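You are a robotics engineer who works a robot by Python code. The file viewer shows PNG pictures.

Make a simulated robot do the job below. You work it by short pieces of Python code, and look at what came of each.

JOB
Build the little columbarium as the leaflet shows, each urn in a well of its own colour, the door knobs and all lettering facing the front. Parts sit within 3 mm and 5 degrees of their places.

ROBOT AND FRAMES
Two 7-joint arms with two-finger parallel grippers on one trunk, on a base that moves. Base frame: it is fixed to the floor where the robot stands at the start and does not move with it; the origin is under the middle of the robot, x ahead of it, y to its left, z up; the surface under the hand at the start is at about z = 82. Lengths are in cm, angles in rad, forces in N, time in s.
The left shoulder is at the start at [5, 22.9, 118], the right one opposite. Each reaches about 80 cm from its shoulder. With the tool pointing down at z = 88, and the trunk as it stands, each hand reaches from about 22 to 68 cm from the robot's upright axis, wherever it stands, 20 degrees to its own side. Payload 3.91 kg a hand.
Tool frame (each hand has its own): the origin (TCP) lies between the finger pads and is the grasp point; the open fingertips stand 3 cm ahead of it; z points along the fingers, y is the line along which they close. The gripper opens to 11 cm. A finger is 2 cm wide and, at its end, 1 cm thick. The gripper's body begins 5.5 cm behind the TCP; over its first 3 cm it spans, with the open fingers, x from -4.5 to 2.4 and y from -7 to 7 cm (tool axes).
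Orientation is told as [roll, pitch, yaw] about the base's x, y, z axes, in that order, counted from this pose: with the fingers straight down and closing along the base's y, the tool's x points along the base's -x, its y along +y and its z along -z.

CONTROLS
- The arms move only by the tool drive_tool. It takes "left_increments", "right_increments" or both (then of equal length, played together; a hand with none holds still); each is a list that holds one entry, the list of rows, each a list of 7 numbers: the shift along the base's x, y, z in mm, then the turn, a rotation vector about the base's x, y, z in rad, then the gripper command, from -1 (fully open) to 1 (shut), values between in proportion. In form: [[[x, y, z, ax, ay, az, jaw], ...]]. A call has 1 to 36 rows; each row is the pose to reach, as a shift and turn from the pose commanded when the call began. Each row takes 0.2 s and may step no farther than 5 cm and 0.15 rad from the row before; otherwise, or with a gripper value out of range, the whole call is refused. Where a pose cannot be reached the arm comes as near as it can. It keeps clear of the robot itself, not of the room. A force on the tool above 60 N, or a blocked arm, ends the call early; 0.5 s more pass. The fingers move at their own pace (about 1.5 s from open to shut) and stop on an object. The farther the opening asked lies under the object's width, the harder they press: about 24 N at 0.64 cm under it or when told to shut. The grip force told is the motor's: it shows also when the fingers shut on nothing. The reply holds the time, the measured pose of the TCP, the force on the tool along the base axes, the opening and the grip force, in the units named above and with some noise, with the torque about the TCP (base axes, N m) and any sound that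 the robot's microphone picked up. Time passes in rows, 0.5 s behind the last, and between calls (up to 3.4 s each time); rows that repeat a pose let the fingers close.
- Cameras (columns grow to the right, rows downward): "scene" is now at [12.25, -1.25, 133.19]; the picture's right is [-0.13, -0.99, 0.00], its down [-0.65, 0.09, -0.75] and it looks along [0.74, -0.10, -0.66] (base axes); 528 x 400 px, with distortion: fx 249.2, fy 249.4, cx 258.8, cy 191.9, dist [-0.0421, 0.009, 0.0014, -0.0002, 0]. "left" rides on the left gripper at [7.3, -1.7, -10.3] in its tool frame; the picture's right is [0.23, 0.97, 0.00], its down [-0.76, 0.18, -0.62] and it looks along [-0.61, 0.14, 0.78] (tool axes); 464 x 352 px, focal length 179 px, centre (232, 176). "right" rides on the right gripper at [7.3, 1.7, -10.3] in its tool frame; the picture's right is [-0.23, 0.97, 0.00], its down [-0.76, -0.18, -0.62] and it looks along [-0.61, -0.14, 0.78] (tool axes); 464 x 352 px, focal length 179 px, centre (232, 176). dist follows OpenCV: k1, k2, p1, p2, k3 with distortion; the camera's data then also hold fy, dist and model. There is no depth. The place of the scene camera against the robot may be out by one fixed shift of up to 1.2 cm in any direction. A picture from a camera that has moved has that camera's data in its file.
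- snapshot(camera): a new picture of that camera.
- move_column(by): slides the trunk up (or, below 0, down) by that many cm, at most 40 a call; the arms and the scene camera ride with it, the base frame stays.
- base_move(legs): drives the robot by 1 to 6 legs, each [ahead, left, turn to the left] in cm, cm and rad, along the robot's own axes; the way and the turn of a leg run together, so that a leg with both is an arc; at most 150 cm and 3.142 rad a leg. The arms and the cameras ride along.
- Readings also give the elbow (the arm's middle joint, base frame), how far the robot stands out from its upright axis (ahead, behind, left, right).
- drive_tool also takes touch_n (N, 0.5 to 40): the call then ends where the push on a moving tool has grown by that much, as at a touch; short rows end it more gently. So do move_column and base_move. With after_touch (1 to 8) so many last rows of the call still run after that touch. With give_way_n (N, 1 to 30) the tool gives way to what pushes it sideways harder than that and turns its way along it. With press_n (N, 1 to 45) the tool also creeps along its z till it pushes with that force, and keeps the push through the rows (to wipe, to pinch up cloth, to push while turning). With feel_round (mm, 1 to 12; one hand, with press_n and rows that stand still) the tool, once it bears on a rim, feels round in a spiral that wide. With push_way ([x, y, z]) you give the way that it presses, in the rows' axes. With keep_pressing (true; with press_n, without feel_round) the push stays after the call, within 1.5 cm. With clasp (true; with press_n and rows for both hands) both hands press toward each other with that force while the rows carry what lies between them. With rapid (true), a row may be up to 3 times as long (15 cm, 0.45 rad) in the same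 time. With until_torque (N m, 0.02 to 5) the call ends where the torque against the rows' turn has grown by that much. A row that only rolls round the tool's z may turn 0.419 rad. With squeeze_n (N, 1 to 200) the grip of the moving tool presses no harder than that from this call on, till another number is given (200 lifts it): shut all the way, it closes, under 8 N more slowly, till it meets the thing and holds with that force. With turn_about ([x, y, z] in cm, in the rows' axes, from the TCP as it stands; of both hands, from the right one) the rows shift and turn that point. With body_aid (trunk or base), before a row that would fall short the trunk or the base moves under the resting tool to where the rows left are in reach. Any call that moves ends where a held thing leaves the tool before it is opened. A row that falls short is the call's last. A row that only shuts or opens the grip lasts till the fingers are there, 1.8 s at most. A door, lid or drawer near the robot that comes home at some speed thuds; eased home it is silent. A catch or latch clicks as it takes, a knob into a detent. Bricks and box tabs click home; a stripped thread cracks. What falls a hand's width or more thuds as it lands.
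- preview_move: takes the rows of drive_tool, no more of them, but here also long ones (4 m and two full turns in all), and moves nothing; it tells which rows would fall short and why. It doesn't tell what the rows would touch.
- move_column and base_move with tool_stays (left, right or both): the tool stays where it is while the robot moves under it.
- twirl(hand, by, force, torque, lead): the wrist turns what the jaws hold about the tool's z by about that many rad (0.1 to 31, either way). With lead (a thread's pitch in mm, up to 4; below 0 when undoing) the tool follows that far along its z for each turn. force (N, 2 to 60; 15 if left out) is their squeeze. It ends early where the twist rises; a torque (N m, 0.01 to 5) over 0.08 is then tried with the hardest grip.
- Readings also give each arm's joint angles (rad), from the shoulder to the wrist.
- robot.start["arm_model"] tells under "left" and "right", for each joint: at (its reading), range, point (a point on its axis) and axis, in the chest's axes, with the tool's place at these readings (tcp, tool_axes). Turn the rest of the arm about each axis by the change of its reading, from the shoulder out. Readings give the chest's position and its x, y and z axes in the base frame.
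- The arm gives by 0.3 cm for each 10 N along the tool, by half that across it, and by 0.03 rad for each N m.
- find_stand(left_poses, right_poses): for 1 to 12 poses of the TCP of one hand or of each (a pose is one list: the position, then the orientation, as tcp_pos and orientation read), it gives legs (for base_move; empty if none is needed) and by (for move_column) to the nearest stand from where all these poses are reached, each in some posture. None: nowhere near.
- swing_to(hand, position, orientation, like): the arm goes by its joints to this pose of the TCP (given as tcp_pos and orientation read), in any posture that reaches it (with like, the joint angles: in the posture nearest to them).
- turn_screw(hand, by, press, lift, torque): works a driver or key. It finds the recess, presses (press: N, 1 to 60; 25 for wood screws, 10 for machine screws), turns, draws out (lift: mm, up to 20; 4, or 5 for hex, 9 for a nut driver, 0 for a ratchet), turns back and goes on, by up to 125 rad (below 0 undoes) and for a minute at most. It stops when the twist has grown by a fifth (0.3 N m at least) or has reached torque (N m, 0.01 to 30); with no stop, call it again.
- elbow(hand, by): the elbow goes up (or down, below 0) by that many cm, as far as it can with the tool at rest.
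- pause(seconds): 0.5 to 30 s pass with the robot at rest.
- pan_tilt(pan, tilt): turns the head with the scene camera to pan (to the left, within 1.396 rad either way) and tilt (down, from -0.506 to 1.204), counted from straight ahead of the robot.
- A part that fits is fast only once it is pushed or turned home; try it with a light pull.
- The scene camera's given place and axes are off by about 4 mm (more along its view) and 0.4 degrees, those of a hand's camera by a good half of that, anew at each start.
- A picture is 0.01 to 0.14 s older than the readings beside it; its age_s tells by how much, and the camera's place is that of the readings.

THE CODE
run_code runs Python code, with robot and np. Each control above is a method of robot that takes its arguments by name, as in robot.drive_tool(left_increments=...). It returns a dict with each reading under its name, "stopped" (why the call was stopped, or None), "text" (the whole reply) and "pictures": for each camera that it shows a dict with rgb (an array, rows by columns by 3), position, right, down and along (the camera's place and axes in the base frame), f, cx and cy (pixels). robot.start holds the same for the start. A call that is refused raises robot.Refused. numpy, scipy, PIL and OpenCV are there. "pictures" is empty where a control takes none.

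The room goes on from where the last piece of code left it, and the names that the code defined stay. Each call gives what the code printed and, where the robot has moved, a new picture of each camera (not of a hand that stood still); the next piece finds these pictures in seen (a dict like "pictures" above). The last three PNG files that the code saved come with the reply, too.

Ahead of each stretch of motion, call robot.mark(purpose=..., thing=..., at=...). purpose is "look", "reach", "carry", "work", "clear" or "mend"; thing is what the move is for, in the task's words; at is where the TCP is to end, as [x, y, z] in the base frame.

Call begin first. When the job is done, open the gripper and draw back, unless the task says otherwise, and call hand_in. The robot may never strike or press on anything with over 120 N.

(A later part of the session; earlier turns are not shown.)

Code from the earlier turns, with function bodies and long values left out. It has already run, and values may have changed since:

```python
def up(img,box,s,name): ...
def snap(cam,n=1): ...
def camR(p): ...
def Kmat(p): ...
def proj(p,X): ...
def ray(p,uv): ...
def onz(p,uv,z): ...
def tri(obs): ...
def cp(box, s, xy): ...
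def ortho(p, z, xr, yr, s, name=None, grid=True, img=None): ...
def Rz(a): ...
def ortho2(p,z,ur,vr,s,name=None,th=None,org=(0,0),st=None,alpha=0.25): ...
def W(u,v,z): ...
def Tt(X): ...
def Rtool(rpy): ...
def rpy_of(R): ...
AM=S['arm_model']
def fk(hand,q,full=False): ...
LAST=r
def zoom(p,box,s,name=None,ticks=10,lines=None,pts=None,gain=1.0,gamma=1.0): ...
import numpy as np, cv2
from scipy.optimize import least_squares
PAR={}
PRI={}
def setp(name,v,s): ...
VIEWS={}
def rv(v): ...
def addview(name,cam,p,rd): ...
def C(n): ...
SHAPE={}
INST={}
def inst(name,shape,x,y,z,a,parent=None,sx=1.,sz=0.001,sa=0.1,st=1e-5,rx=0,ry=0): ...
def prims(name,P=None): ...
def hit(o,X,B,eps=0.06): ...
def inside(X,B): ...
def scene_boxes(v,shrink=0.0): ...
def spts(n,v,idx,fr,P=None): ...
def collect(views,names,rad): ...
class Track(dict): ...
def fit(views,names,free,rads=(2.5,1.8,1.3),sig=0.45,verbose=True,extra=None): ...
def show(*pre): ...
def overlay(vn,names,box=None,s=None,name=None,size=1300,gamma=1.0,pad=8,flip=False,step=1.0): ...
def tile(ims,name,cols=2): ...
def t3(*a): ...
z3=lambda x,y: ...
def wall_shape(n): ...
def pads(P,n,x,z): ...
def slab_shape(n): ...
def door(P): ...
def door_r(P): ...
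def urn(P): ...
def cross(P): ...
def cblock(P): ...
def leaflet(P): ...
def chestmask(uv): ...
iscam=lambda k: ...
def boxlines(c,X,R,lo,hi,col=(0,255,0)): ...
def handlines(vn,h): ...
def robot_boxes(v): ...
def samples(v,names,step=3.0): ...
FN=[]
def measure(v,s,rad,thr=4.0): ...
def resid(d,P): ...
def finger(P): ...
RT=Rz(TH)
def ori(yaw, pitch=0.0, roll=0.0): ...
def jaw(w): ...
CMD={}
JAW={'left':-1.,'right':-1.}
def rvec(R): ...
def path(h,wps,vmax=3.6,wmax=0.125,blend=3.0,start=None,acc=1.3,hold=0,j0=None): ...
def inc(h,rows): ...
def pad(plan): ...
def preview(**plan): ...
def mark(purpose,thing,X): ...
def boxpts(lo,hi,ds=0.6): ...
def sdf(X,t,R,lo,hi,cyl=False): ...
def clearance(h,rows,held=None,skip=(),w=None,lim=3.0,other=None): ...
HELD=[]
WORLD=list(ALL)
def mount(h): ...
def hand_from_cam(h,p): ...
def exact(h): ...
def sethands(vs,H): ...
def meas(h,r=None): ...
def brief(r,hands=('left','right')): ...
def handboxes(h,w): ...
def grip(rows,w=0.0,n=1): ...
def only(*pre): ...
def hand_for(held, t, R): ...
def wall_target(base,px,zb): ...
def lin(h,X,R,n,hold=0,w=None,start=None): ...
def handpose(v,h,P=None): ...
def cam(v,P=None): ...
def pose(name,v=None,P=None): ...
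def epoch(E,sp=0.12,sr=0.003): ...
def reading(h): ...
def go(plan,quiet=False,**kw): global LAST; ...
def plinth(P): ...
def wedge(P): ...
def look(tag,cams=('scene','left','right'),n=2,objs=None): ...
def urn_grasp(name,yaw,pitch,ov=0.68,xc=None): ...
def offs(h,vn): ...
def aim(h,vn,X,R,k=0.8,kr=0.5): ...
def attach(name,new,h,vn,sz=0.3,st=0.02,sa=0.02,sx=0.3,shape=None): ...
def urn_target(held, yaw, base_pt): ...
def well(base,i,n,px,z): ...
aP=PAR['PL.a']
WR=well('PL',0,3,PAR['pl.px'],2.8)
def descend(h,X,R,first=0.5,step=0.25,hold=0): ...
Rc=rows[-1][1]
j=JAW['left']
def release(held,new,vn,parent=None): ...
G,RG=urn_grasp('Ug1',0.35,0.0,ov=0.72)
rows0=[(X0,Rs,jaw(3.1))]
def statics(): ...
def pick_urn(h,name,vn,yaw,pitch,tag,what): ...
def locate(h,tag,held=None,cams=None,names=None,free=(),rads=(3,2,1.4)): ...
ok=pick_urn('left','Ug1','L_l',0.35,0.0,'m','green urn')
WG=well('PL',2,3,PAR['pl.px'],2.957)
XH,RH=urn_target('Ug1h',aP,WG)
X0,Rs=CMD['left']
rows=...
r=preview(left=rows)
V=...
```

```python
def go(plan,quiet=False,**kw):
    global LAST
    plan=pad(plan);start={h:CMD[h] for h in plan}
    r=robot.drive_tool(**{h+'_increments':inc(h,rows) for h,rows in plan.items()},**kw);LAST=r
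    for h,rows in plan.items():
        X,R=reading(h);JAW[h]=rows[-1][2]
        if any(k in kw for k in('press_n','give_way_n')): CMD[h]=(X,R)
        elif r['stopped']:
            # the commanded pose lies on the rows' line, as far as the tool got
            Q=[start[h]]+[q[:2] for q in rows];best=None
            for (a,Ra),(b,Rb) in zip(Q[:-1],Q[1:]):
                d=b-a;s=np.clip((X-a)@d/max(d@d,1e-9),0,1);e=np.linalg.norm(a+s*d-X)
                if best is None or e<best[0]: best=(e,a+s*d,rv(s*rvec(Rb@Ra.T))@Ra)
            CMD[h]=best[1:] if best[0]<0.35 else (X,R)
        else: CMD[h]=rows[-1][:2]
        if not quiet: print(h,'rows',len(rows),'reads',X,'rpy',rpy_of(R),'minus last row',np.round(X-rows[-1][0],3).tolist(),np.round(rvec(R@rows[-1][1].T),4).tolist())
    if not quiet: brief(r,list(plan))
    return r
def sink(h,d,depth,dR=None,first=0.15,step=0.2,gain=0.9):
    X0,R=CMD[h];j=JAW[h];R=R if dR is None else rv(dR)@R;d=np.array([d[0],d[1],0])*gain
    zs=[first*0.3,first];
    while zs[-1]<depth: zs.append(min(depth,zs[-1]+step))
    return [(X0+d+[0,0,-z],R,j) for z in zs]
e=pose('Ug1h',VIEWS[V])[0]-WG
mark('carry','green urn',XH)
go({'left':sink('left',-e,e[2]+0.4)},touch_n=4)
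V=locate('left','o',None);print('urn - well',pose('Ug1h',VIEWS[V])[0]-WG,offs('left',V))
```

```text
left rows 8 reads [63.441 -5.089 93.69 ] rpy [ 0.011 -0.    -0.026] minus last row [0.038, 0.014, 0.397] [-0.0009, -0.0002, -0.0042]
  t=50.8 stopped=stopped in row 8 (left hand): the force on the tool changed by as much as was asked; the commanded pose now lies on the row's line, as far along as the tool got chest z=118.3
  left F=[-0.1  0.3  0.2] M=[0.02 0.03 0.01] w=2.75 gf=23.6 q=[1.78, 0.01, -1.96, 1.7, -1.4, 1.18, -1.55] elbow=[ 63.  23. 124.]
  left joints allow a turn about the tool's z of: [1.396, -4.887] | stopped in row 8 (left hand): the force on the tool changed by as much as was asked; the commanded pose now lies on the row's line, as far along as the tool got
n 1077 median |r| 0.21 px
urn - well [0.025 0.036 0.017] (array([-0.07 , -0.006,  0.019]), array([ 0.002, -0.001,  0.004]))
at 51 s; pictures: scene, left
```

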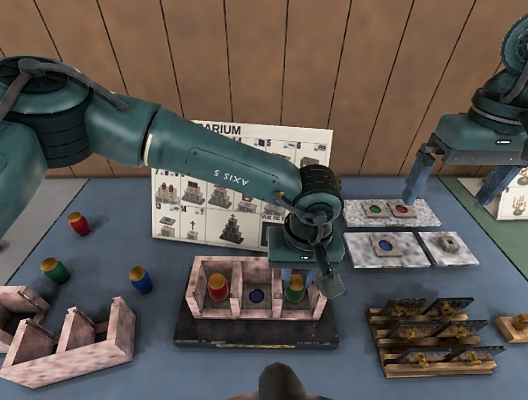

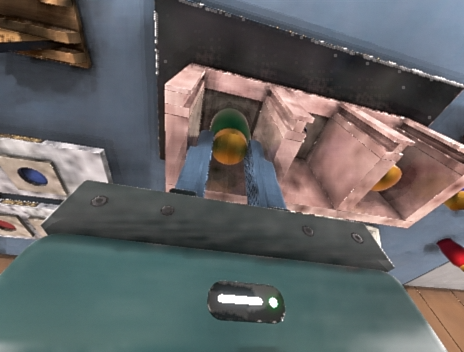

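```python
release('Ug1h','Ug1p',V)
X0,Rs=CMD['left']
t2,R2_=pose('W2');a2=PAR['W2.a'];G2=t2+R2_@np.array([0.8,0,0]);print(G2,a2)
rows=path('left',[(X0+[0,0,6.5],None,3.1),([60,12,102],ori(1.3),4),([56,27,101],ori(2.7),4.5),([G2[0],G2[1],97.5],ori(a2),4.5)],j0=jaw(3.1),blend=2.5,wmax=0.14)
clearance('left',rows);r=preview(left=rows)
if 'every row' in r['text'] and len(rows)<=36:
    mark('clear','green urn',rows[-1][0])
    go({'left':[(X0,Rs,jaw(3.1))]+rows})
def ik(h,X,R,q0,chest=None,wn=0.02):
    cp_,cR=chest or (Tt(LAST['chest position']),RT.T@np.array(LAST['chest axes']).T);rg=np.array(AM[h]['range'])
    def f(q):
        x,r=fk(h,q);return np.r_[cp_+cR@x-X,30*rvec(cR@r@R.T),wn*(q-q0)]
    s=least_squares(f,np.clip(q0,rg[:,0]+.02,rg[:,1]-.02),bounds=(rg[:,0]+.01,rg[:,1]-.01));return s.x,np.linalg.norm(s.fun[:6])
def fkT(h,q):
    cp_,cR=Tt(LAST['chest position']),RT.T@np.array(LAST['chest axes']).T;x,r,pts,_=fk(h,q,True);return cp_+cR@x,cR@r,cp_+pts@cR.T
qr=np.array(LAST['right_joint angles']);print(qr)
for X,R in(([82,-30,106],ori(-0.2,0.2)),([72,-34,110],ori(-0.2,0.1)),([60,-38,110],ori(-0.2,0.0))):
  for like in([2.0,0.7,-2.1,1.1,-1.2,1.3,-2.6],[2.6,1.2,-2.5,1.5,-0.9,1.3,-2.6]):
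    q,e=ik('right',np.array(X,float),R,np.array(like),wn=0.1);print(X,q,round(e,3),'elbow',fkT('right',q)[2][3])
    print('   ',[np.round(fkT('right',qr+(q-qr)*s)[0]).tolist() for s in np.linspace(0,1,8)])
```

```text
[54.229 33.333 82.013] 3.413713941533263
clearance left 30 rows: [(('tip', 'Ug1p'), (0.11, 0)), (('tip', 'W3p'), (0.38, 1)), (('finger', 'W3p'), (0.52, 0)), (('finger', 'Ug1p'), (2.59, 0))]
preview: every row is in reach
left rows 31 reads [54.269 33.408 97.476] rpy [-0.     0.002 -2.869] minus last row [0.039, 0.075, -0.024] [0.0007, -0.0022, 0.0002]
  t=57.3 stopped=None chest z=118.2
  left F=[-0.3 -0.6  0. ] M=[-0.    0.01  0.01] w=4.44 gf=0.1 q=[2.13, 1.6, -2.21, 2.47, -1.64, 1.54, 1.16] elbow=[ 34.  56. 118.]
  left joints allow a turn about the tool's z of: [4.014, -1.745]
[-0.428  2.377  0.466  1.951 -0.915  1.237 -2.51 ]
[82, -30, 106] [ 2.099  0.814 -2.167  1.5   -1.341  1.268 -2.368] 0.0 elbow [ 51.855 -42.987 128.591]
    [[67.0, -27.0, 111.0], [67.0, -38.0, 113.0], [65.0, -45.0, 110.0], [66.0, -44.0, 104.0], [70.0, -40.0, 100.0], [74.0, -33.0, 99.0], [78.0, -29.0, 101.0], [82.0, -30.0, 106.0]]
[82, -30, 106] [ 2.283  0.685 -2.499  1.5   -1.112  1.087 -2.438] 0.0 elbow [ 51.676 -40.268 133.201]
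    [[67.0, -27.0, 111.0], [66.0, -38.0, 112.0], [65.0, -44.0, 108.0], [67.0, -41.0, 102.0], [71.0, -34.0, 98.0], [75.0, -27.0, 97.0], [78.0, -25.0, 99.0], [82.0, -30.0, 106.0]]
[72, -34, 110] [ 2.282  1.111 -2.13   1.784 -1.333  1.53  -2.357] 0.001 elbow [ 44.093 -48.557 127.389]
    [[67.0, -27.0, 111.0], [65.0, -38.0, 114.0], [63.0, -43.0, 112.0], [62.0, -44.0, 108.0], [64.0, -41.0, 105.0], [67.0, -36.0, 104.0], [70.0, -33.0, 106.0], [72.0, -34.0, 110.0]]
[72, -34, 110] [ 2.573  0.966 -2.556  1.784 -1.158  1.329 -2.425] 0.0 elbow [ 43.227 -46.395 132.945]
    [[67.0, -27.0, 111.0], [65.0, -38.0, 113.0], [63.0, -43.0, 110.0], [63.0, -41.0, 106.0], [66.0, -36.0, 103.0], [69.0, -31.0, 103.0], [71.0, -29.0, 105.0], [72.0, -34.0, 110.0]]
[60, -38, 110] [ 2.262  1.511 -1.906  2.084 -1.357  1.858 -2.352] 0.001 elbow [ 35.099 -52.295 120.09 ]
    [[67.0, -27.0, 111.0], [64.0, -36.0, 114.0], [60.0, -42.0, 114.0], [57.0, -45.0, 112.0], [56.0, -44.0, 109.0], [57.0, -41.0, 108.0], [59.0, -39.0, 108.0], [60.0, -38.0, 110.0]]
[60, -38, 110] [ 2.785  1.484 -2.457  2.084 -1.334  1.812 -2.363] 0.001 elbow [ 34.638 -52.232 121.384]
    [[67.0, -27.0, 111.0], [63.0, -38.0, 115.0], [58.0, -44.0, 114.0], [56.0, -45.0, 111.0], [56.0, -43.0, 107.0], [58.0, -39.0, 106.0], [60.0, -37.0, 107.0], [60.0, -38.0, 110.0]]
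at 57 s; pictures: scene, left
```

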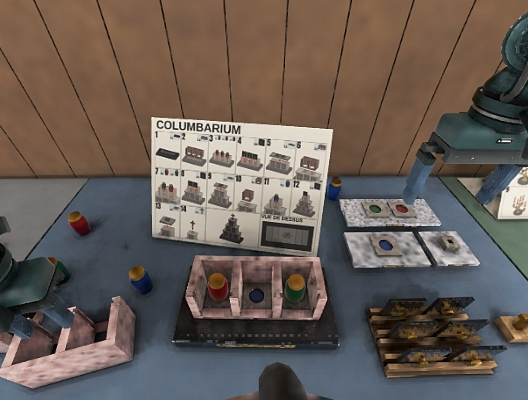

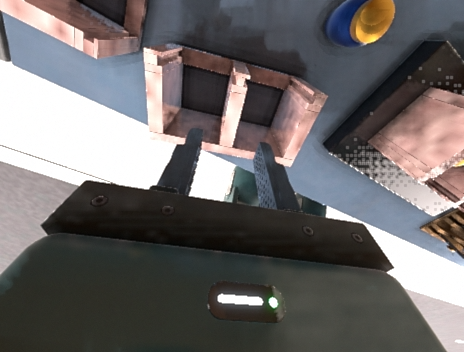

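```python
look('p',('left','scene'))
Xs=np.array([82,-29,106.]);Rs_=ori(-0.1,0.19)
q,e=ik('right',Xs,Rs_,np.array([2.0,0.75,-2.1,1.4,-1.3,1.3,-2.4]),wn=0.1);print(q,e)
sw=[(*fkT('right',qr+(q-qr)*s)[:2],-1) for s in np.linspace(0,1,25)];clearance('right',sw,lim=8)
mark('reach','blue urn',urn_grasp('Ub2',0,0.19)[0])
r=robot.swing_to(hand='right',position=[float(x) for x in RT@Xs],orientation=[float(x) for x in rpy_of(RT@Rs_)],like=[float(x) for x in q]);LAST=r
brief(r,['right']);X,R=reading('right');print(X,rpy_of(R));CMD['right']=(X,R)
V=locate('right','q',None,('right','scene'));print(offs('right',V))
def wedgelines(c):
    t,R=pose('LW');Q=t+np.array([[-0.4,-21.1,0],[15.1,-21.1,26.2],[19,-21.1,0],[-0.4,-21.1,0]])@R.T;return [(proj(c,Q),(255,0,0))]
overlay(V,WORLD+FN,(0,0,464,240),3.3,'a.png',step=2)
zoom(C(V),(230,40,464,240),6,'b.png',lines=wedgelines(C(V)))
```

```text
[ 2.058  0.817 -2.101  1.498 -1.352  1.293 -2.453] 9.145444244186316e-05
clearance right 25 rows: [(('tip', 'S1'), (6.7, 16)), (('tip', 'S2'), (7.81, 17))]
  t=62.5 stopped=None chest z=118.3
  right F=[-0.7 -0.1  1. ] M=[ 0.02  0.01 -0.02] w=11.01 gf=0.0 q=[2.02, 0.83, -2.04, 1.5, -1.39, 1.32, -2.44] elbow=[ 52. -44. 127.]
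[ 81.943 -29.056 106.045] [ 0.    -0.192 -0.099]
n 2378 median |r| 0.19 px
(array([ 0.033, -0.106,  0.002]), array([ 0.   ,  0.001, -0.   ]))
at 62 s; pictures: scene, right, a.png, b.png
```

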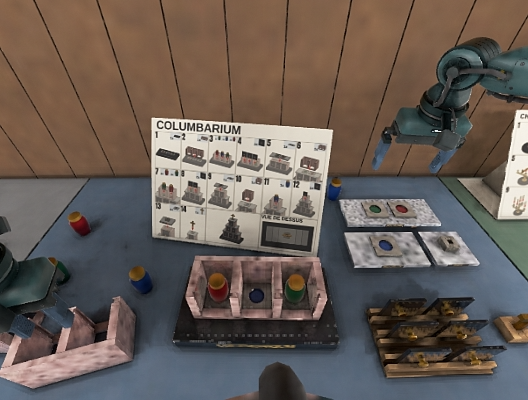

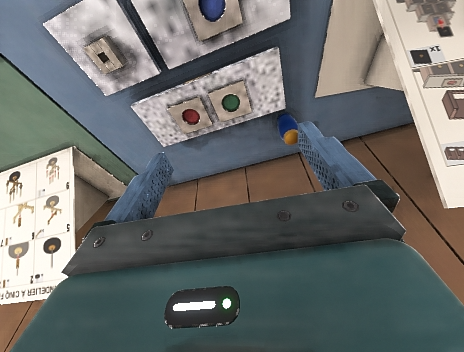

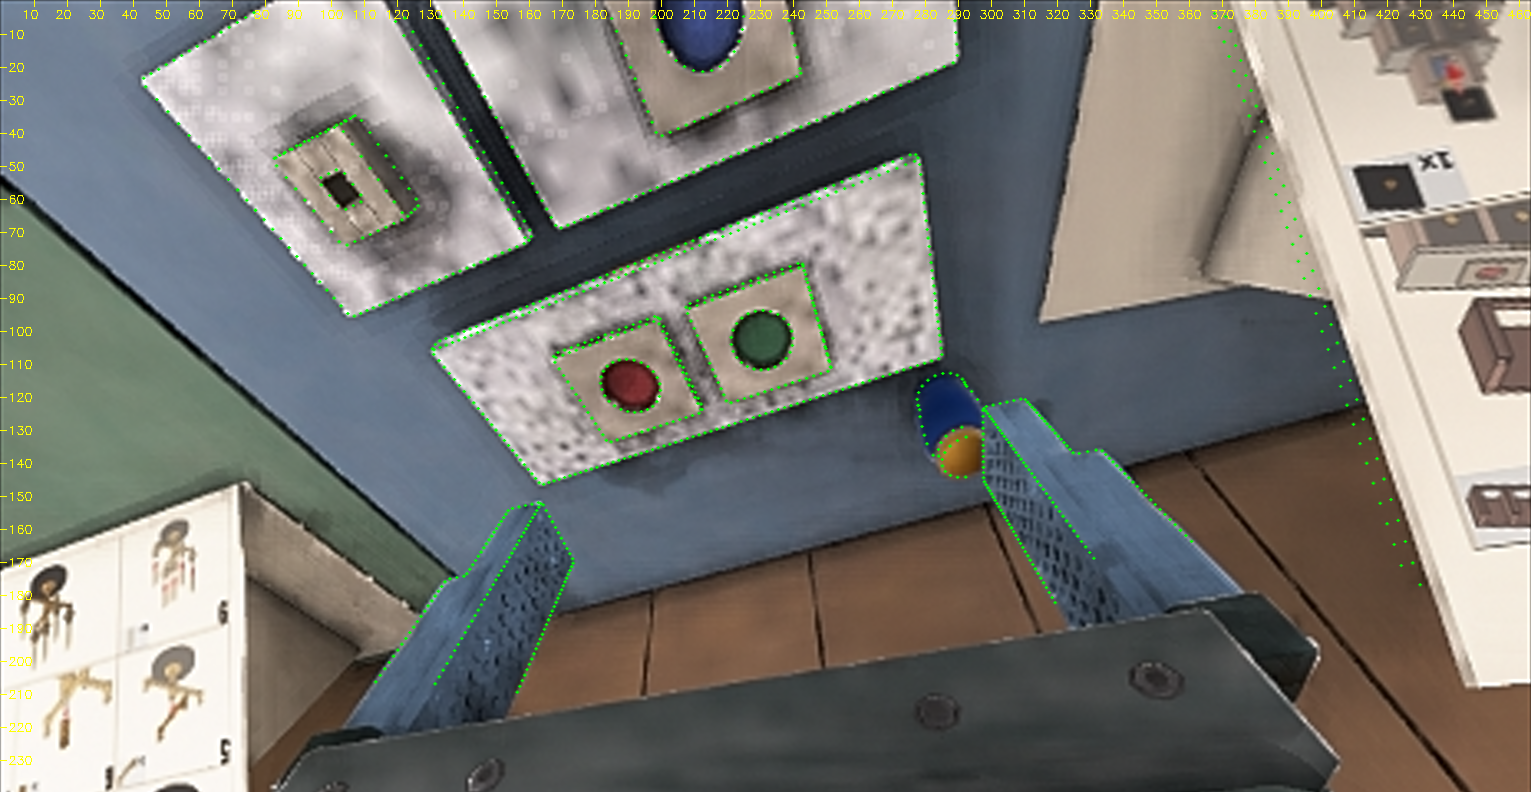

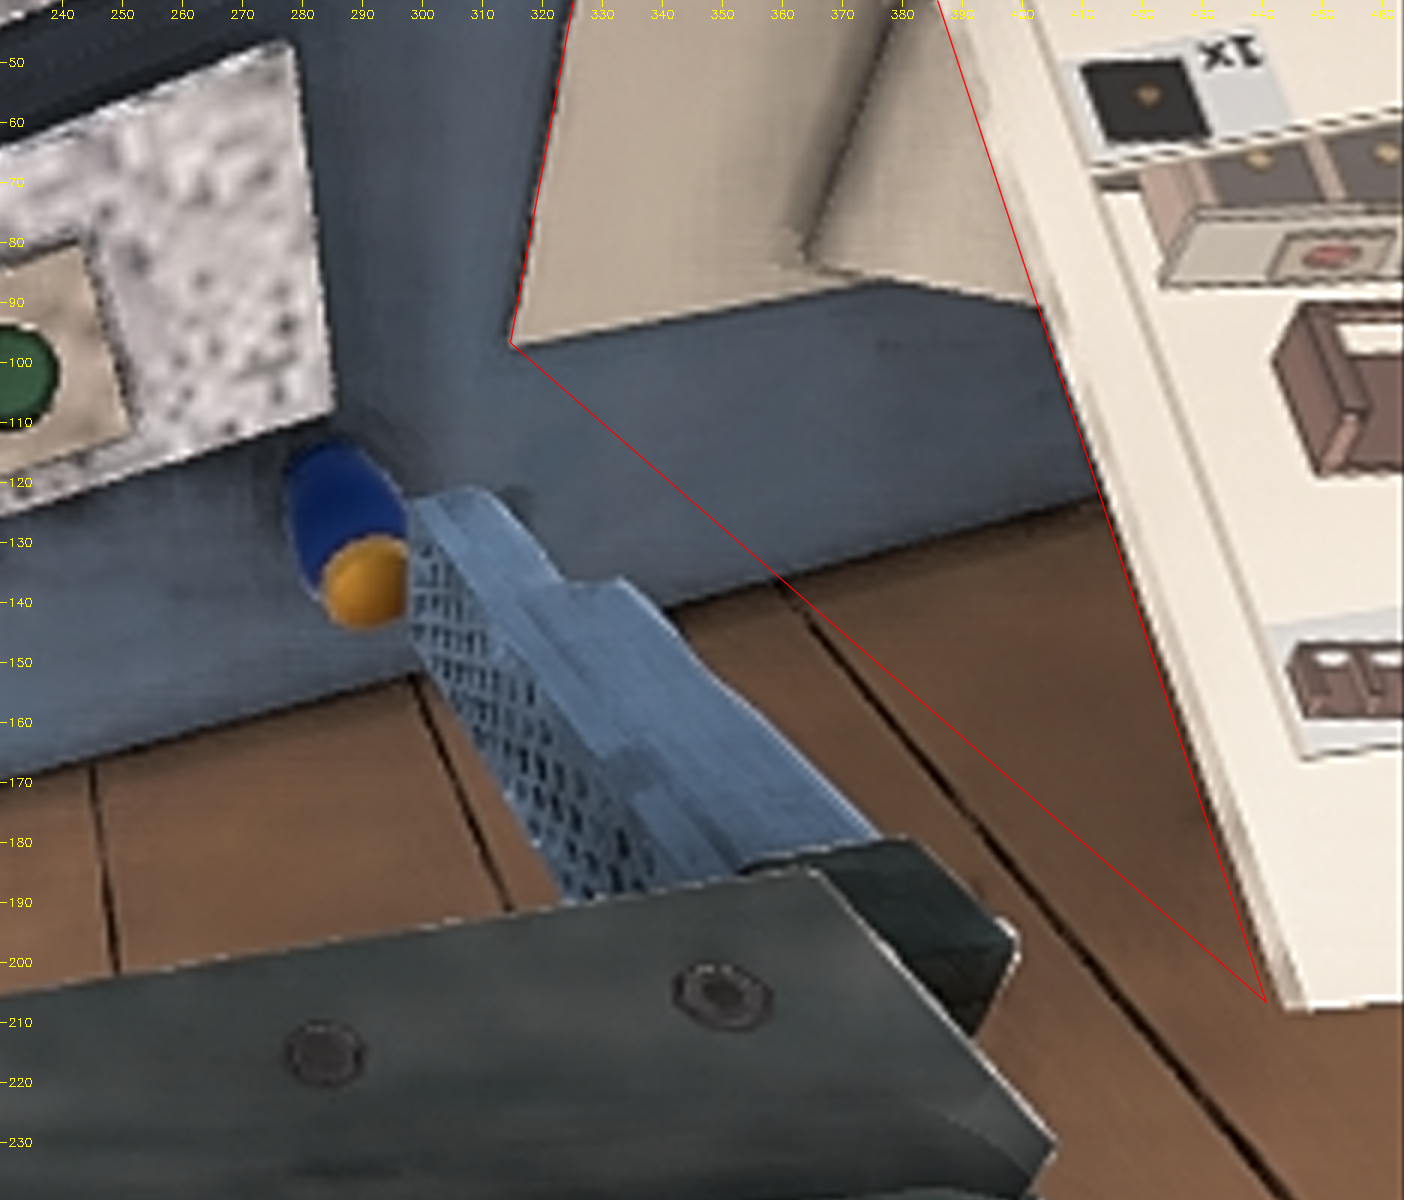

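```python
def wedge(P):
    B=[('occ',(-0.4,-21.1,0),(19,21.1,0.4))]
    for i in range(26):
        z0=i*1.0;z1=z0+1.1;B.append(('occ',(-0.5+z0*0.577,-21.2,z0),(1.0+z0*0.577,21.2,z1)))
    B.append(('occ',(5,-14,0),(19,14,10)));B.append(('occ',(11,-14,0),(19,14,20)))
    return B
SHAPE['wedge']=wedge
fit(['R_q','S_q'],statics()+FN,only('hrq','S_q','Ub2'),rads=(2,1.4));show('Ub2')
v=VIEWS['S_q'];X,R,w=handpose(v,'right');L=[]
for k,lo,hi in handboxes('right',11)[-3:]: L+=boxlines(C('S_q'),X,R,lo,hi)
_,_,pts=fkT('right',np.array(LAST['right_joint angles']));ax=fk('right',np.array(LAST['right_joint angles']),True)[3][5]@(RT.T@np.array(LAST['chest axes']).T).T
zoom(C('S_q'),(360,20,528,180),7,'a.png',lines=L,pts=[(proj(C('S_q'),pts[5]+np.arange(-6,7)[:,None]*ax),(255,0,0))])
for yaw,pt in((0.0,0.2),(0.1,0.2),(0.1,0.25),(0.2,0.25)):
    G,RG=urn_grasp('Ub2',yaw,pt,ov=0.74)
    rows=path('right',[(G+[-3,-3.5,8],RG,5),(G+[-0.3,-0.3,2.6],RG,4.6)],vmax=3)
    print(yaw,pt,G);rr=rows+lin('right',G,RG,2,start=rows[-1][:2],w=4);clearance('right',rr);preview(right=rr)
```

```text
n 2377 median |r| 0.18 px
Ub2 x=96.319(0.044) y=-21.013(0.031)
0.0 0.2 [ 95.897 -21.013  90.609]
clearance right 12 rows: [(('tip', 'Ub2'), (0.57, 11)), (('wrist', 'LW'), (1.92, 11)), (('finger', 'Ub2'), (1.94, 11)), (('wrist', 'LF'), (1.97, 11)), (('body', 'LW'), (2.08, 6)), (('body', 'LF'), (2.32, 6)), (('cam', 'LW'), (2.75, 10)), (('cam', 'LF'), (2.89, 11))]
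preview: every row is in reach
0.1 0.2 [ 95.899 -21.055  90.609]
clearance right 12 rows: [(('tip', 'Ub2'), (0.57, 11)), (('finger', 'Ub2'), (1.94, 11)), (('body', 'LW'), (2.16, 7)), (('wrist', 'LW'), (2.52, 11)), (('wrist', 'LF'), (2.57, 11)), (('body', 'LF'), (2.66, 7))]
preview: right hand would fall short: row 12 (row 12: joint 7 at its end (1 is at the shoulder); short by 0.7 cm and 0.0 rad; another posture of the arm reaches the last pose; with body_aid the robot looks for a place from which the rows are in reach)
0.1 0.25 [ 95.795 -21.066  90.595]
clearance right 12 rows: [(('tip', 'Ub2'), (0.57, 11)), (('finger', 'Ub2'), (1.92, 11)), (('body', 'LW'), (1.98, 7)), (('body', 'LF'), (2.45, 7)), (('wrist', 'LW'), (2.53, 11)), (('wrist', 'LF'), (2.58, 11))]
preview: every row is in reach
0.2 0.25 [ 95.802 -21.118  90.595]
clearance right 12 rows: [(('tip', 'Ub2'), (0.57, 11)), (('finger', 'Ub2'), (1.92, 11)), (('body', 'LW'), (2.29, 7)), (('body', 'LF'), (2.63, 7))]
preview: right hand would fall short: row 11, 12 (row 11: joint 7 at its end (1 is at the shoulder); short by 1.0 cm and 0.0 rad; another posture of the arm reaches the last pose; with body_aid the robot looks for a place from which the rows are in reach)
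at 62 s; pictures: scene, a.png
```

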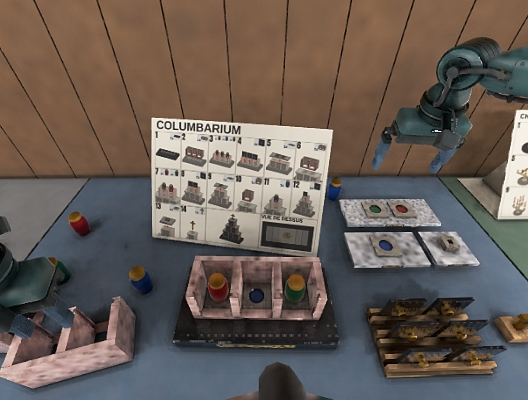

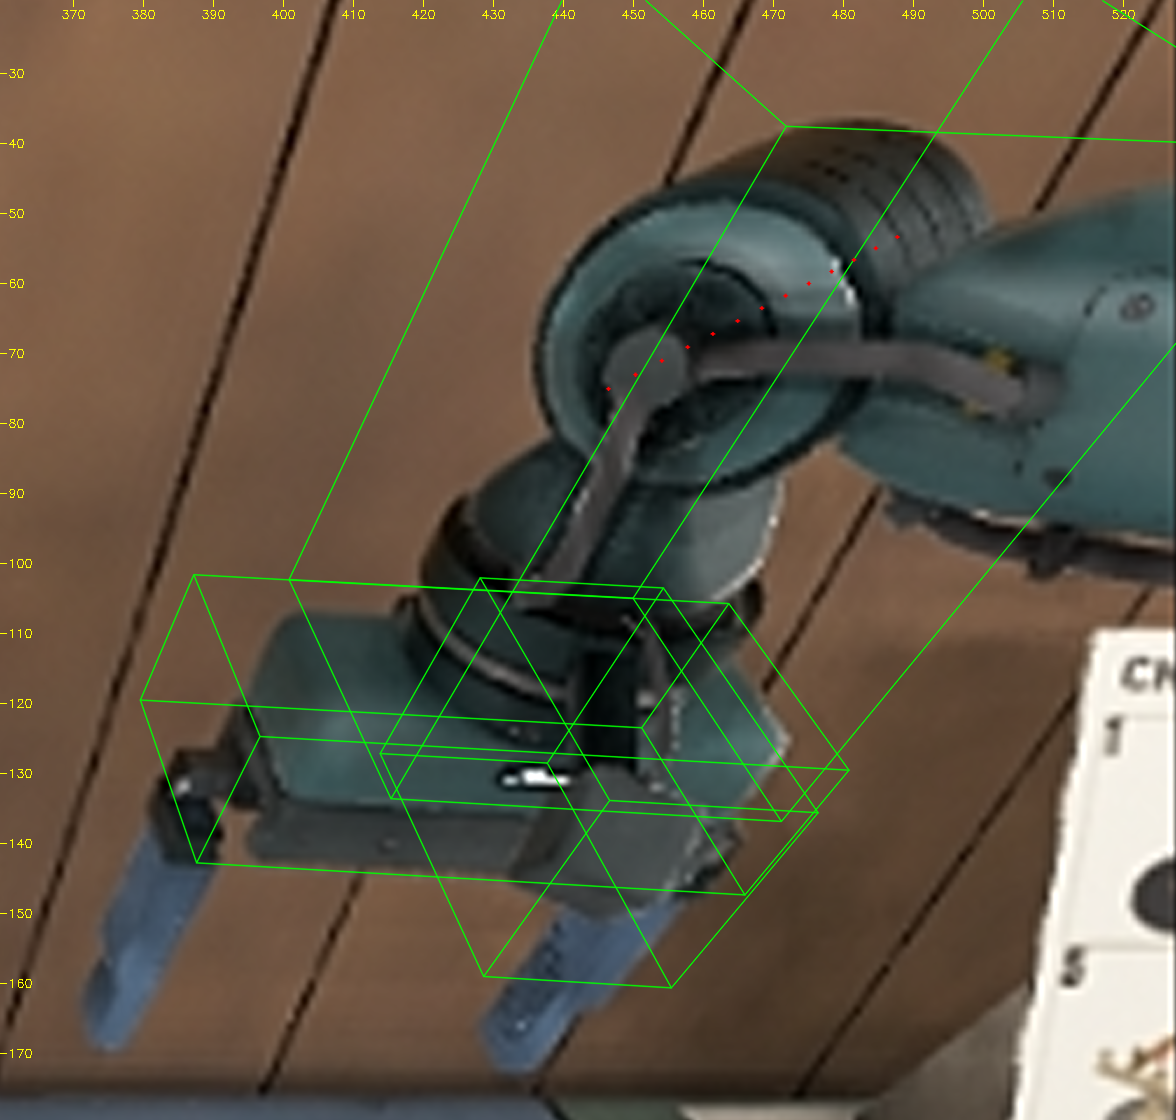

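```python
G,RG=urn_grasp('Ub2',0.04,0.24,ov=0.74)
rows=path('right',[(G+[-2.5,-3.5,8],RG,5),(G+[-0.3,-0.4,2.4],RG,4.8)],vmax=3,blend=2)
rr=rows+lin('right',G,RG,2,start=rows[-1][:2],w=4);clearance('right',rr);r=preview(right=rr)
if 'every row' in r['text']:
    mark('reach','blue urn',G);go({'right':rows})
    V=locate('right','r',None,('right','scene'),free=('Ub2',));show('Ub2');print(offs('right',V))
    overlay(V,WORLD+FN,(100,0,464,240),4,'a.png',step=2)
    zoom(C('S_r'),(280,80,450,220),7,'b.png')
```

```text
clearance right 12 rows: [(('tip', 'Ub2'), (0.56, 10)), (('finger', 'Ub2'), (1.92, 11)), (('wrist', 'LW'), (2.16, 11)), (('wrist', 'LF'), (2.23, 11)), (('body', 'LW'), (2.25, 7)), (('body', 'LF'), (2.56, 6))]
preview: every row is in reach
right rows 10 reads [ 95.538 -21.409  92.913] rpy [-0.004 -0.237  0.038] minus last row [0.025, 0.024, -0.085] [-0.0044, 0.0025, -0.0027]
  t=65.0 stopped=None chest z=118.4
  right F=[ 0.1  0.3 -0.2] M=[ 0.02 -0.02  0.01] w=4.74 gf=0.0 q=[1.56, 0.27, -1.93, 0.61, -1.34, 1.13, -2.86] elbow=[ 63. -28. 117.]
  right joints allow a turn about the tool's z of: [5.934, 0.0]
n 2059 median |r| 0.21 px
Ub2 x=96.364(0.017) y=-21.082(0.015)
(array([ 0.023, -0.033,  0.086]), array([ 0.001, -0.003,  0.001]))
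at 65 s; pictures: scene, right, a.png, b.png
```

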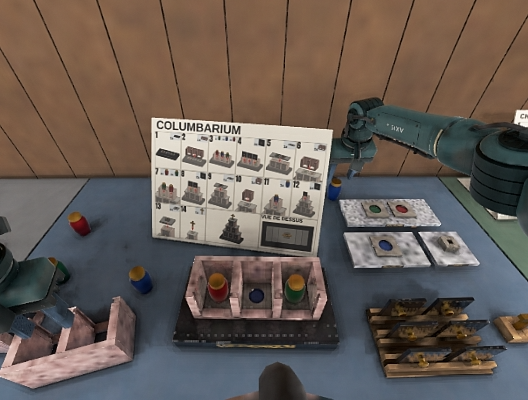

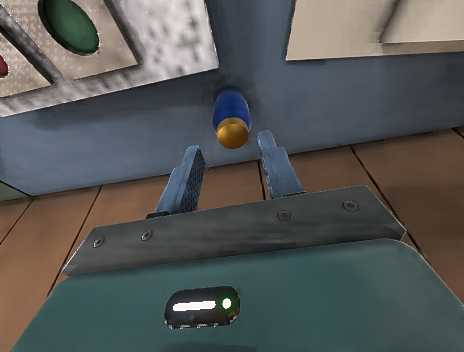

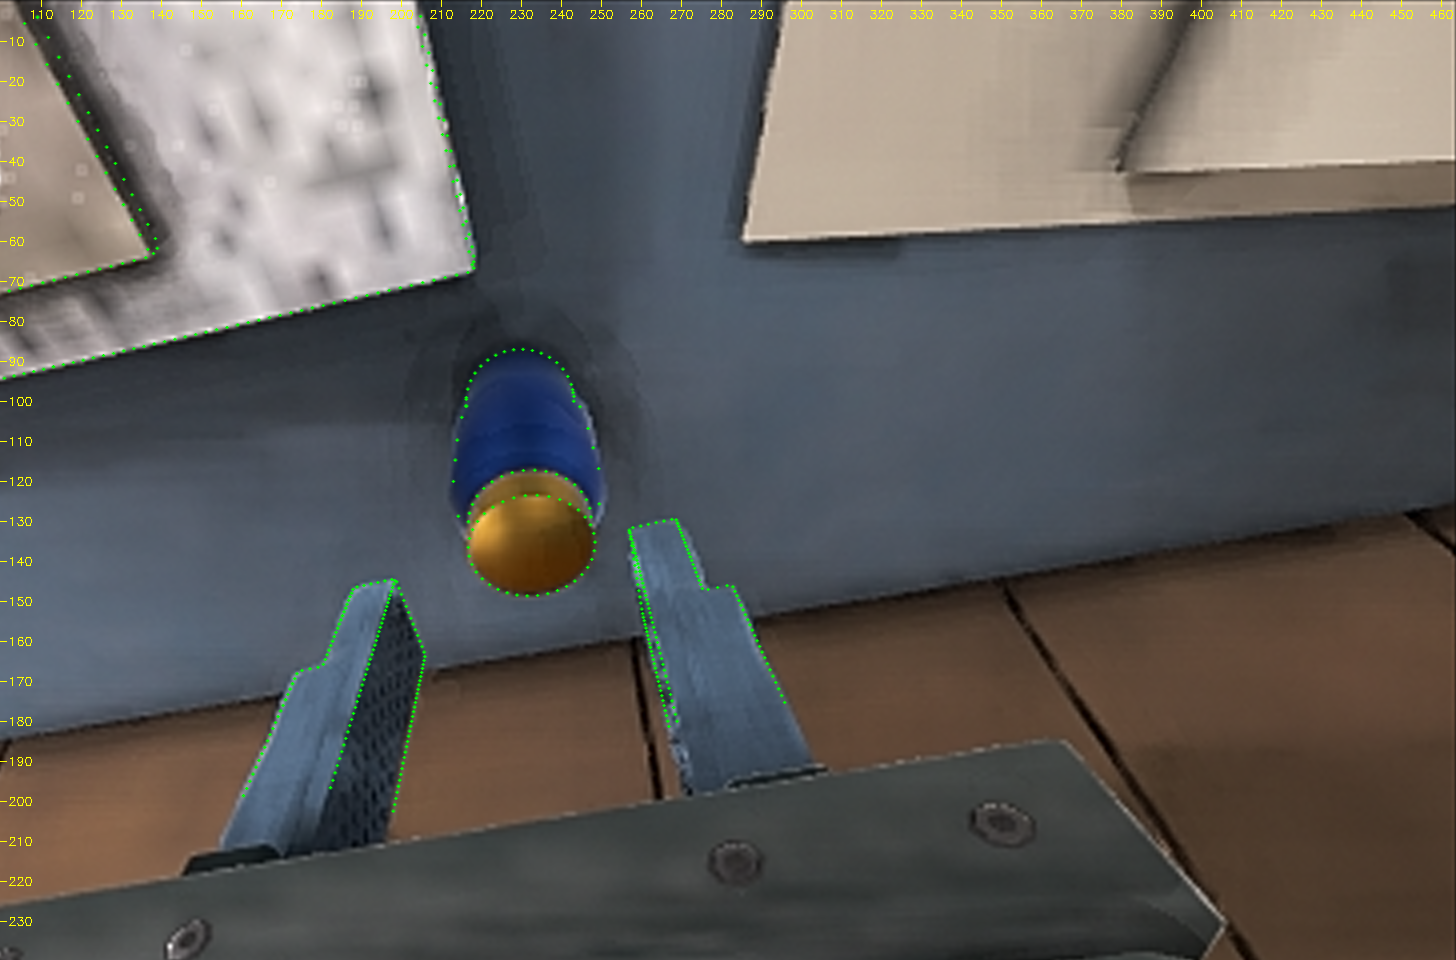

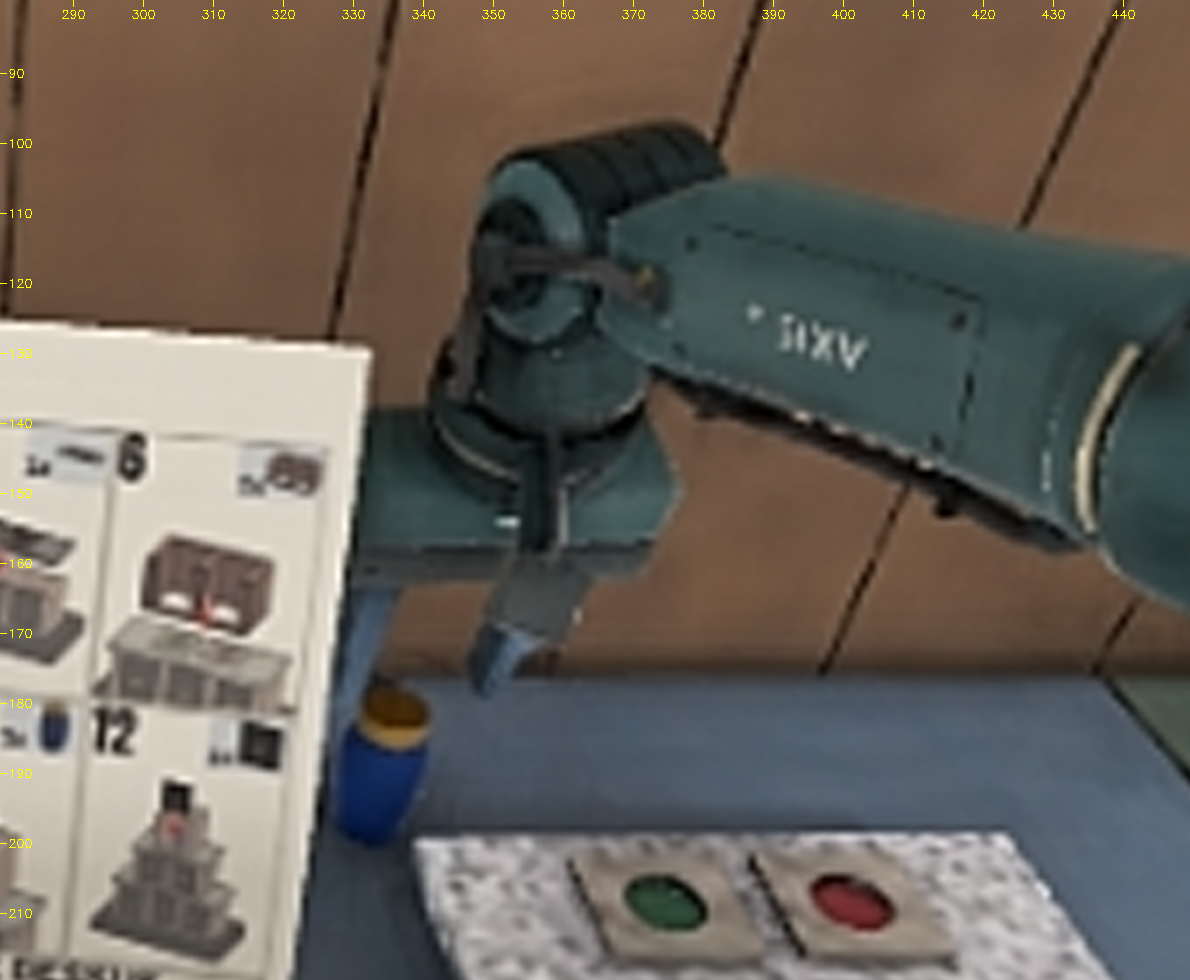

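```python
def pick_urn(h,name,vn,yaw,pitch,tag,what):
    G,RG=urn_grasp(name,yaw,pitch,ov=0.74);Gc,Rc=aim(h,vn,G,RG,k=0.7)
    rows=path(h,[(Gc,Rc,4.0)],vmax=1.2,acc=0.8)
    r=preview(**{h:rows})
    if 'every row' not in r['text']: return False
    mark('reach',what,G);go({h:grip(rows,0,1)})
    V=look(tag,(h,))[0]
    fit([V],statics()+FN,only('h'+h[0]+tag),rads=(3,2,1.4),verbose=False)
    attach(name,name+'h',h,V,sz=0.04,sx=0.1);fit([V],[name+'h'],only(name+'h'),rads=(3,2,1.4));show(name+'h');print(pose(name+'h',VIEWS[V])[0],rvec(pose(name+'h',VIEWS[V])[1]))
    return 2.6<LAST[h+'_grip_width']<3.1
ok=pick_urn('right','Ub2','R_r',-0.03,0.24,'s','blue urn')
if ok:
    WB=well('PL',1,3,PAR['pl.px'],2.957);XH,RH=urn_target('Ub2h',aP,WB);print(WB,XH,rpy_of(RH))
    X0,Rs=CMD['right']
    rows=path('right',[(X0+[-1.2,-2.5,7.5],None),([87,-26,101],ori(-0.1,0.24)),([70,-22,104],None),(XH+[0.5,-8,11.5],RH),(XH+[0,0,11],RH),(XH+[0,0,0.85],RH)],vmax=3.4,acc=1.1,blend=2.5)
    clearance('right',rows,'Ub2h',w=2.8);r=preview(right=rows)
```

```text
preview: every row is in reach
right rows 5 reads [ 95.982 -21.095  90.581] rpy [-0.001 -0.241 -0.032] minus last row [0.108, -0.006, -0.077] [-0.0018, -0.0001, -0.0031]
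  t=66.9 stopped=None chest z=118.4
  right F=[-0.3 -0.1  1.7] M=[ 0.04 -0.03  0.01] w=2.76 gf=23.5 q=[1.5, 0.22, -1.93, 0.51, -1.35, 1.1, -2.82] elbow=[ 62. -26. 116.]
  right joints allow a turn about the tool's z of: [5.934, -0.175]
n 52 median |r| 0.14 px
Ub2h x=-1.577(0.029) y=-0.0349(0.0191) z=-8.486(0.034) rx=-0.0054(0.0045) ry=0.231(0.005)
[ 96.431 -21.06   82.011] [-0.005 -0.015 -0.034]
[63.673  2.295 84.97 ] [63.266  2.293 93.592] [ 0.005 -0.231 -0.023]
clearance right 24 rows: [(('held', 'PL'), (0.39, 23)), (('finger', 'W3p'), (0.47, 23)), (('held', 'table'), (0.51, 0)), (('tip', 'W3p'), (0.55, 21)), (('held', 'W3p'), (1.13, 23)), (('body', 'LW'), (1.91, 3)), (('wrist', 'LW'), (1.99, 0)), (('wrist', 'LF'), (2.05, 0)), (('body', 'LF'), (2.17, 3)), (('cam', 'LW'), (2.73, 0)), (('cam', 'LF'), (2.86, 0)), (('held', 'S3'), (2.89, 2))]
preview: every row is in reach
at 67 s; pictures: scene, right
```

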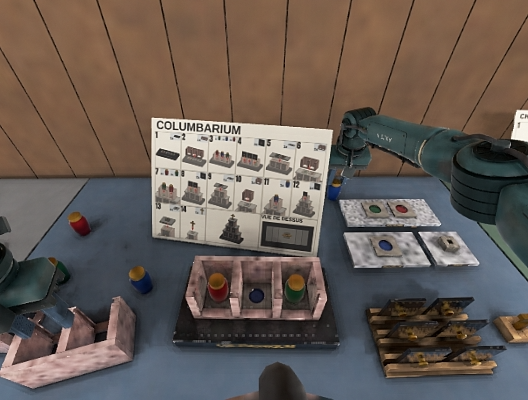

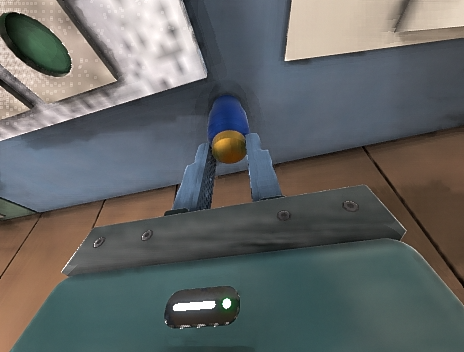

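```python
mark('carry','blue urn',XH);go({'right':rows})
V=locate('right','t','Ub2h',('right','scene'));show('Ub2h')
print('urn - well',pose('Ub2h',VIEWS[V])[0]-WB,offs('right',V))
overlay(V,WORLD+HELD+FN,(60,0,420,210),4.2,'a.png',step=2,gamma=.7)
```

```text
right rows 24 reads [63.485  2.387 94.34 ] rpy [ 0.006 -0.229 -0.023] minus last row [0.219, 0.094, -0.102] [0.0007, 0.0023, 0.0005]
  t=72.0 stopped=None chest z=118.4
  right F=[ 0.2  0.4 -1.5] M=[-0.04 -0.01  0.01] w=2.76 gf=24.0 q=[1.9, 0.12, -2.05, 1.99, -1.67, 1.1, -1.25] elbow=[ 62. -24. 127.]
  right joints allow a turn about the tool's z of: [4.363, -1.745]
n 2412 median |r| 0.18 px
Ub2h x=-1.575(0.020) y=-0.0223(0.0241) z=-8.485(0.033) rx=-0.0034(0.0049) ry=0.231(0.004)
urn - well [0.063 0.17  0.908] (array([-0.086, -0.151, -0.057]), array([-0.001, -0.003, -0.001]))
at 72 s; pictures: scene, right, a.png
```

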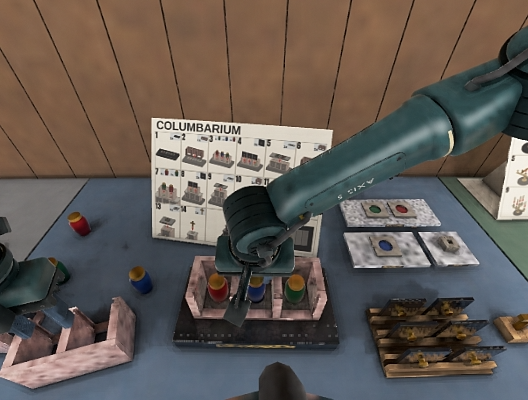

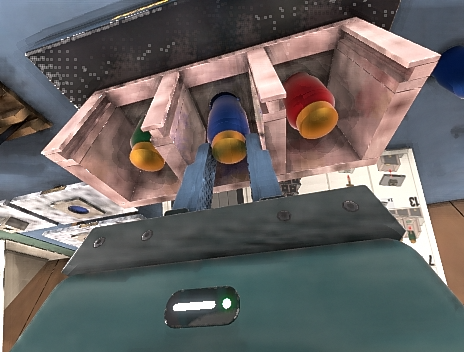

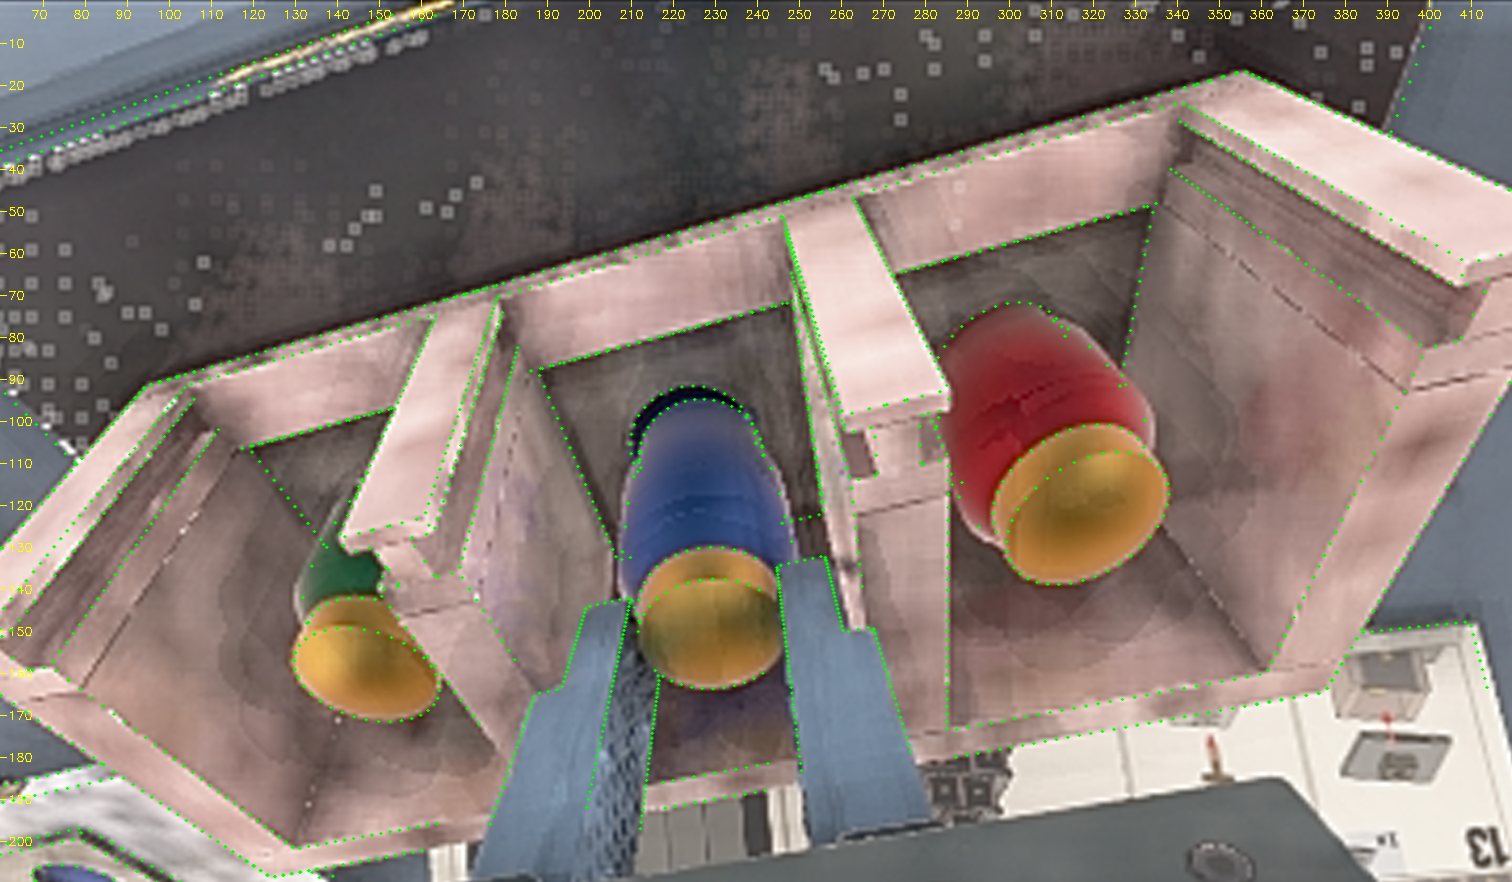

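```python
e=pose('Ub2h',VIEWS[V])[0]-WB
mark('carry','blue urn',XH)
go({'right':sink('right',-e,e[2]+0.4,gain=1.0)},touch_n=4)
V=locate('right','u',None);print('urn - well',pose('Ub2h',VIEWS[V])[0]-WB,offs('right',V))
```

```text
right rows 8 reads [63.233  2.221 93.611] rpy [ 0.005 -0.23  -0.023] minus last row [0.031, 0.098, 0.476] [-0.0, 0.0012, 0.0006]
  t=74.0 stopped=stopped in row 8 (right hand): the force on the tool changed by as much as was asked; the commanded pose now lies on the row's line, as far along as the tool got chest z=118.4
  right F=[-0.   0.6  0.2] M=[-0.04 -0.01  0.  ] w=2.76 gf=24.2 q=[1.89, 0.12, -2.06, 2.0, -1.7, 1.09, -1.24] elbow=[ 62. -24. 127.]
  right joints allow a turn about the tool's z of: [4.363, -1.745] | stopped in row 8 (right hand): the force on the tool changed by as much as was asked; the commanded pose now lies on the row's line, as far along as the tool got
n 1422 median |r| 0.17 px
urn - well [-0.065 -0.044  0.057] (array([-0.011, -0.114, -0.037]), array([ 0.   , -0.002, -0.001]))
at 74 s; pictures: scene, right
```

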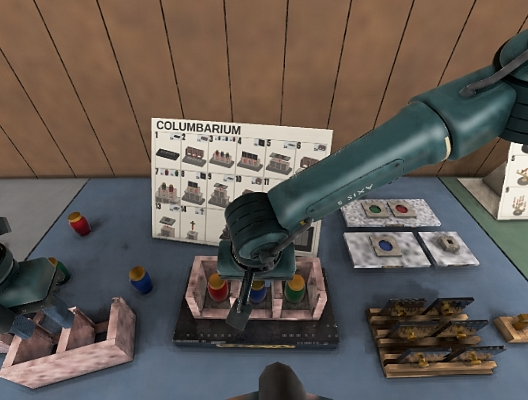

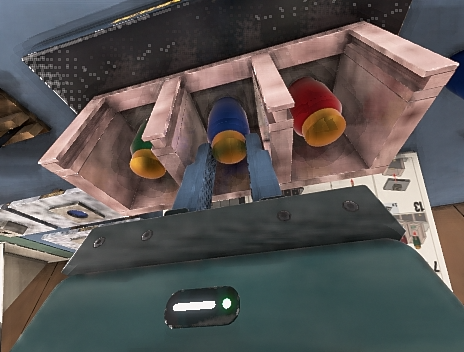

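```python
release('Ub2h','Ub2p',V);PAR['Ub2p.z']=84.97
for i,(x,y) in enumerate([(52.1,-25.15),(52.1,-34.0),(56.1,-25.15),(56.1,-34.0),(60.1,-25.15),(60.1,-34.0)]): inst(f'D{i}','door_r',x,y,8.2,0,'table',sx=0.3,sz=0.3,sa=0.02,st=(1e-5,0.02))
X0,Rs=CMD['right'];RD=ori(-np.pi/2)
rows=path('right',[(X0+[-0.4,0,6.5],None,3.1),([61,-14,101],ori(-1.0,0.05),2.6),([60.1,-25.15,99],RD,2.2),([60.1,-25.15,95.0],RD,2.2)],j0=jaw(3.1),blend=2.5,wmax=0.14)
clearance('right',rows);r=preview(right=rows)
if 'every row' in r['text']:
    mark('clear','blue urn',X0+[-0.4,0,6.5]);go({'right':[(X0,Rs,jaw(3.1))]},quiet=True);brief(LAST,['right'])
    mark('reach','door',[60.1,-25.15,91.2]);go({'right':rows})
    V=look('v',('right','scene'))
    fit(V,statics()+FN,only('hrv','S_v'),rads=(3,2,1.4));print(offs('right','R_v'))
    overlay('R_v',WORLD+FN,(60,0,464,230),3.8,'a.png',step=2,gamma=.7)
    zoom(C('R_v'),(120,40,400,220),5.5,'b.png',gamma=.6)
    overlay('S_v',WORLD,(170,240,340,340),7,'c.png',step=2)
```

```text
clearance right 17 rows: [(('tip', 'Ub2p'), (0.01, 0)), (('finger', 'W3p'), (0.25, 0)), (('tip', 'W3p'), (0.34, 0)), (('tip', 'D4'), (1.94, 16)), (('tip', 'D2'), (2.39, 16)), (('finger', 'Ub2p'), (2.41, 0))]
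preview: every row is in reach
  t=74.6 stopped=None chest z=118.4
  right F=[1.3 0.4 0.6] M=[ 0.06 -0.04  0.01] w=3.01 gf=0.0 q=[1.89, 0.12, -2.06, 2.0, -1.7, 1.09, -1.24] elbow=[ 62. -24. 127.]
  right joints allow a turn about the tool's z of: [4.363, -1.745]
right rows 17 reads [ 60.147 -25.067  95.043] rpy [ 0.001  0.005 -1.57 ] minus last row [0.047, 0.083, 0.043] [0.0048, -0.0012, 0.0012]
  t=78.4 stopped=None chest z=118.4
  right F=[ 0.3 -0.1 -0.4] M=[-0.    0.01  0.  ] w=2.20 gf=0.1 q=[1.94, 1.18, -2.15, 2.3, -1.63, 1.3, -0.49] elbow=[ 45. -50. 122.]
  right joints allow a turn about the tool's z of: [3.491, -2.443]
n 1779 median |r| 0.21 px
(array([-0.065, -0.03 , -0.014]), array([-0.006,  0.003, -0.001]))
at 78 s; pictures: scene, right, a.png, b.png, c.png
```

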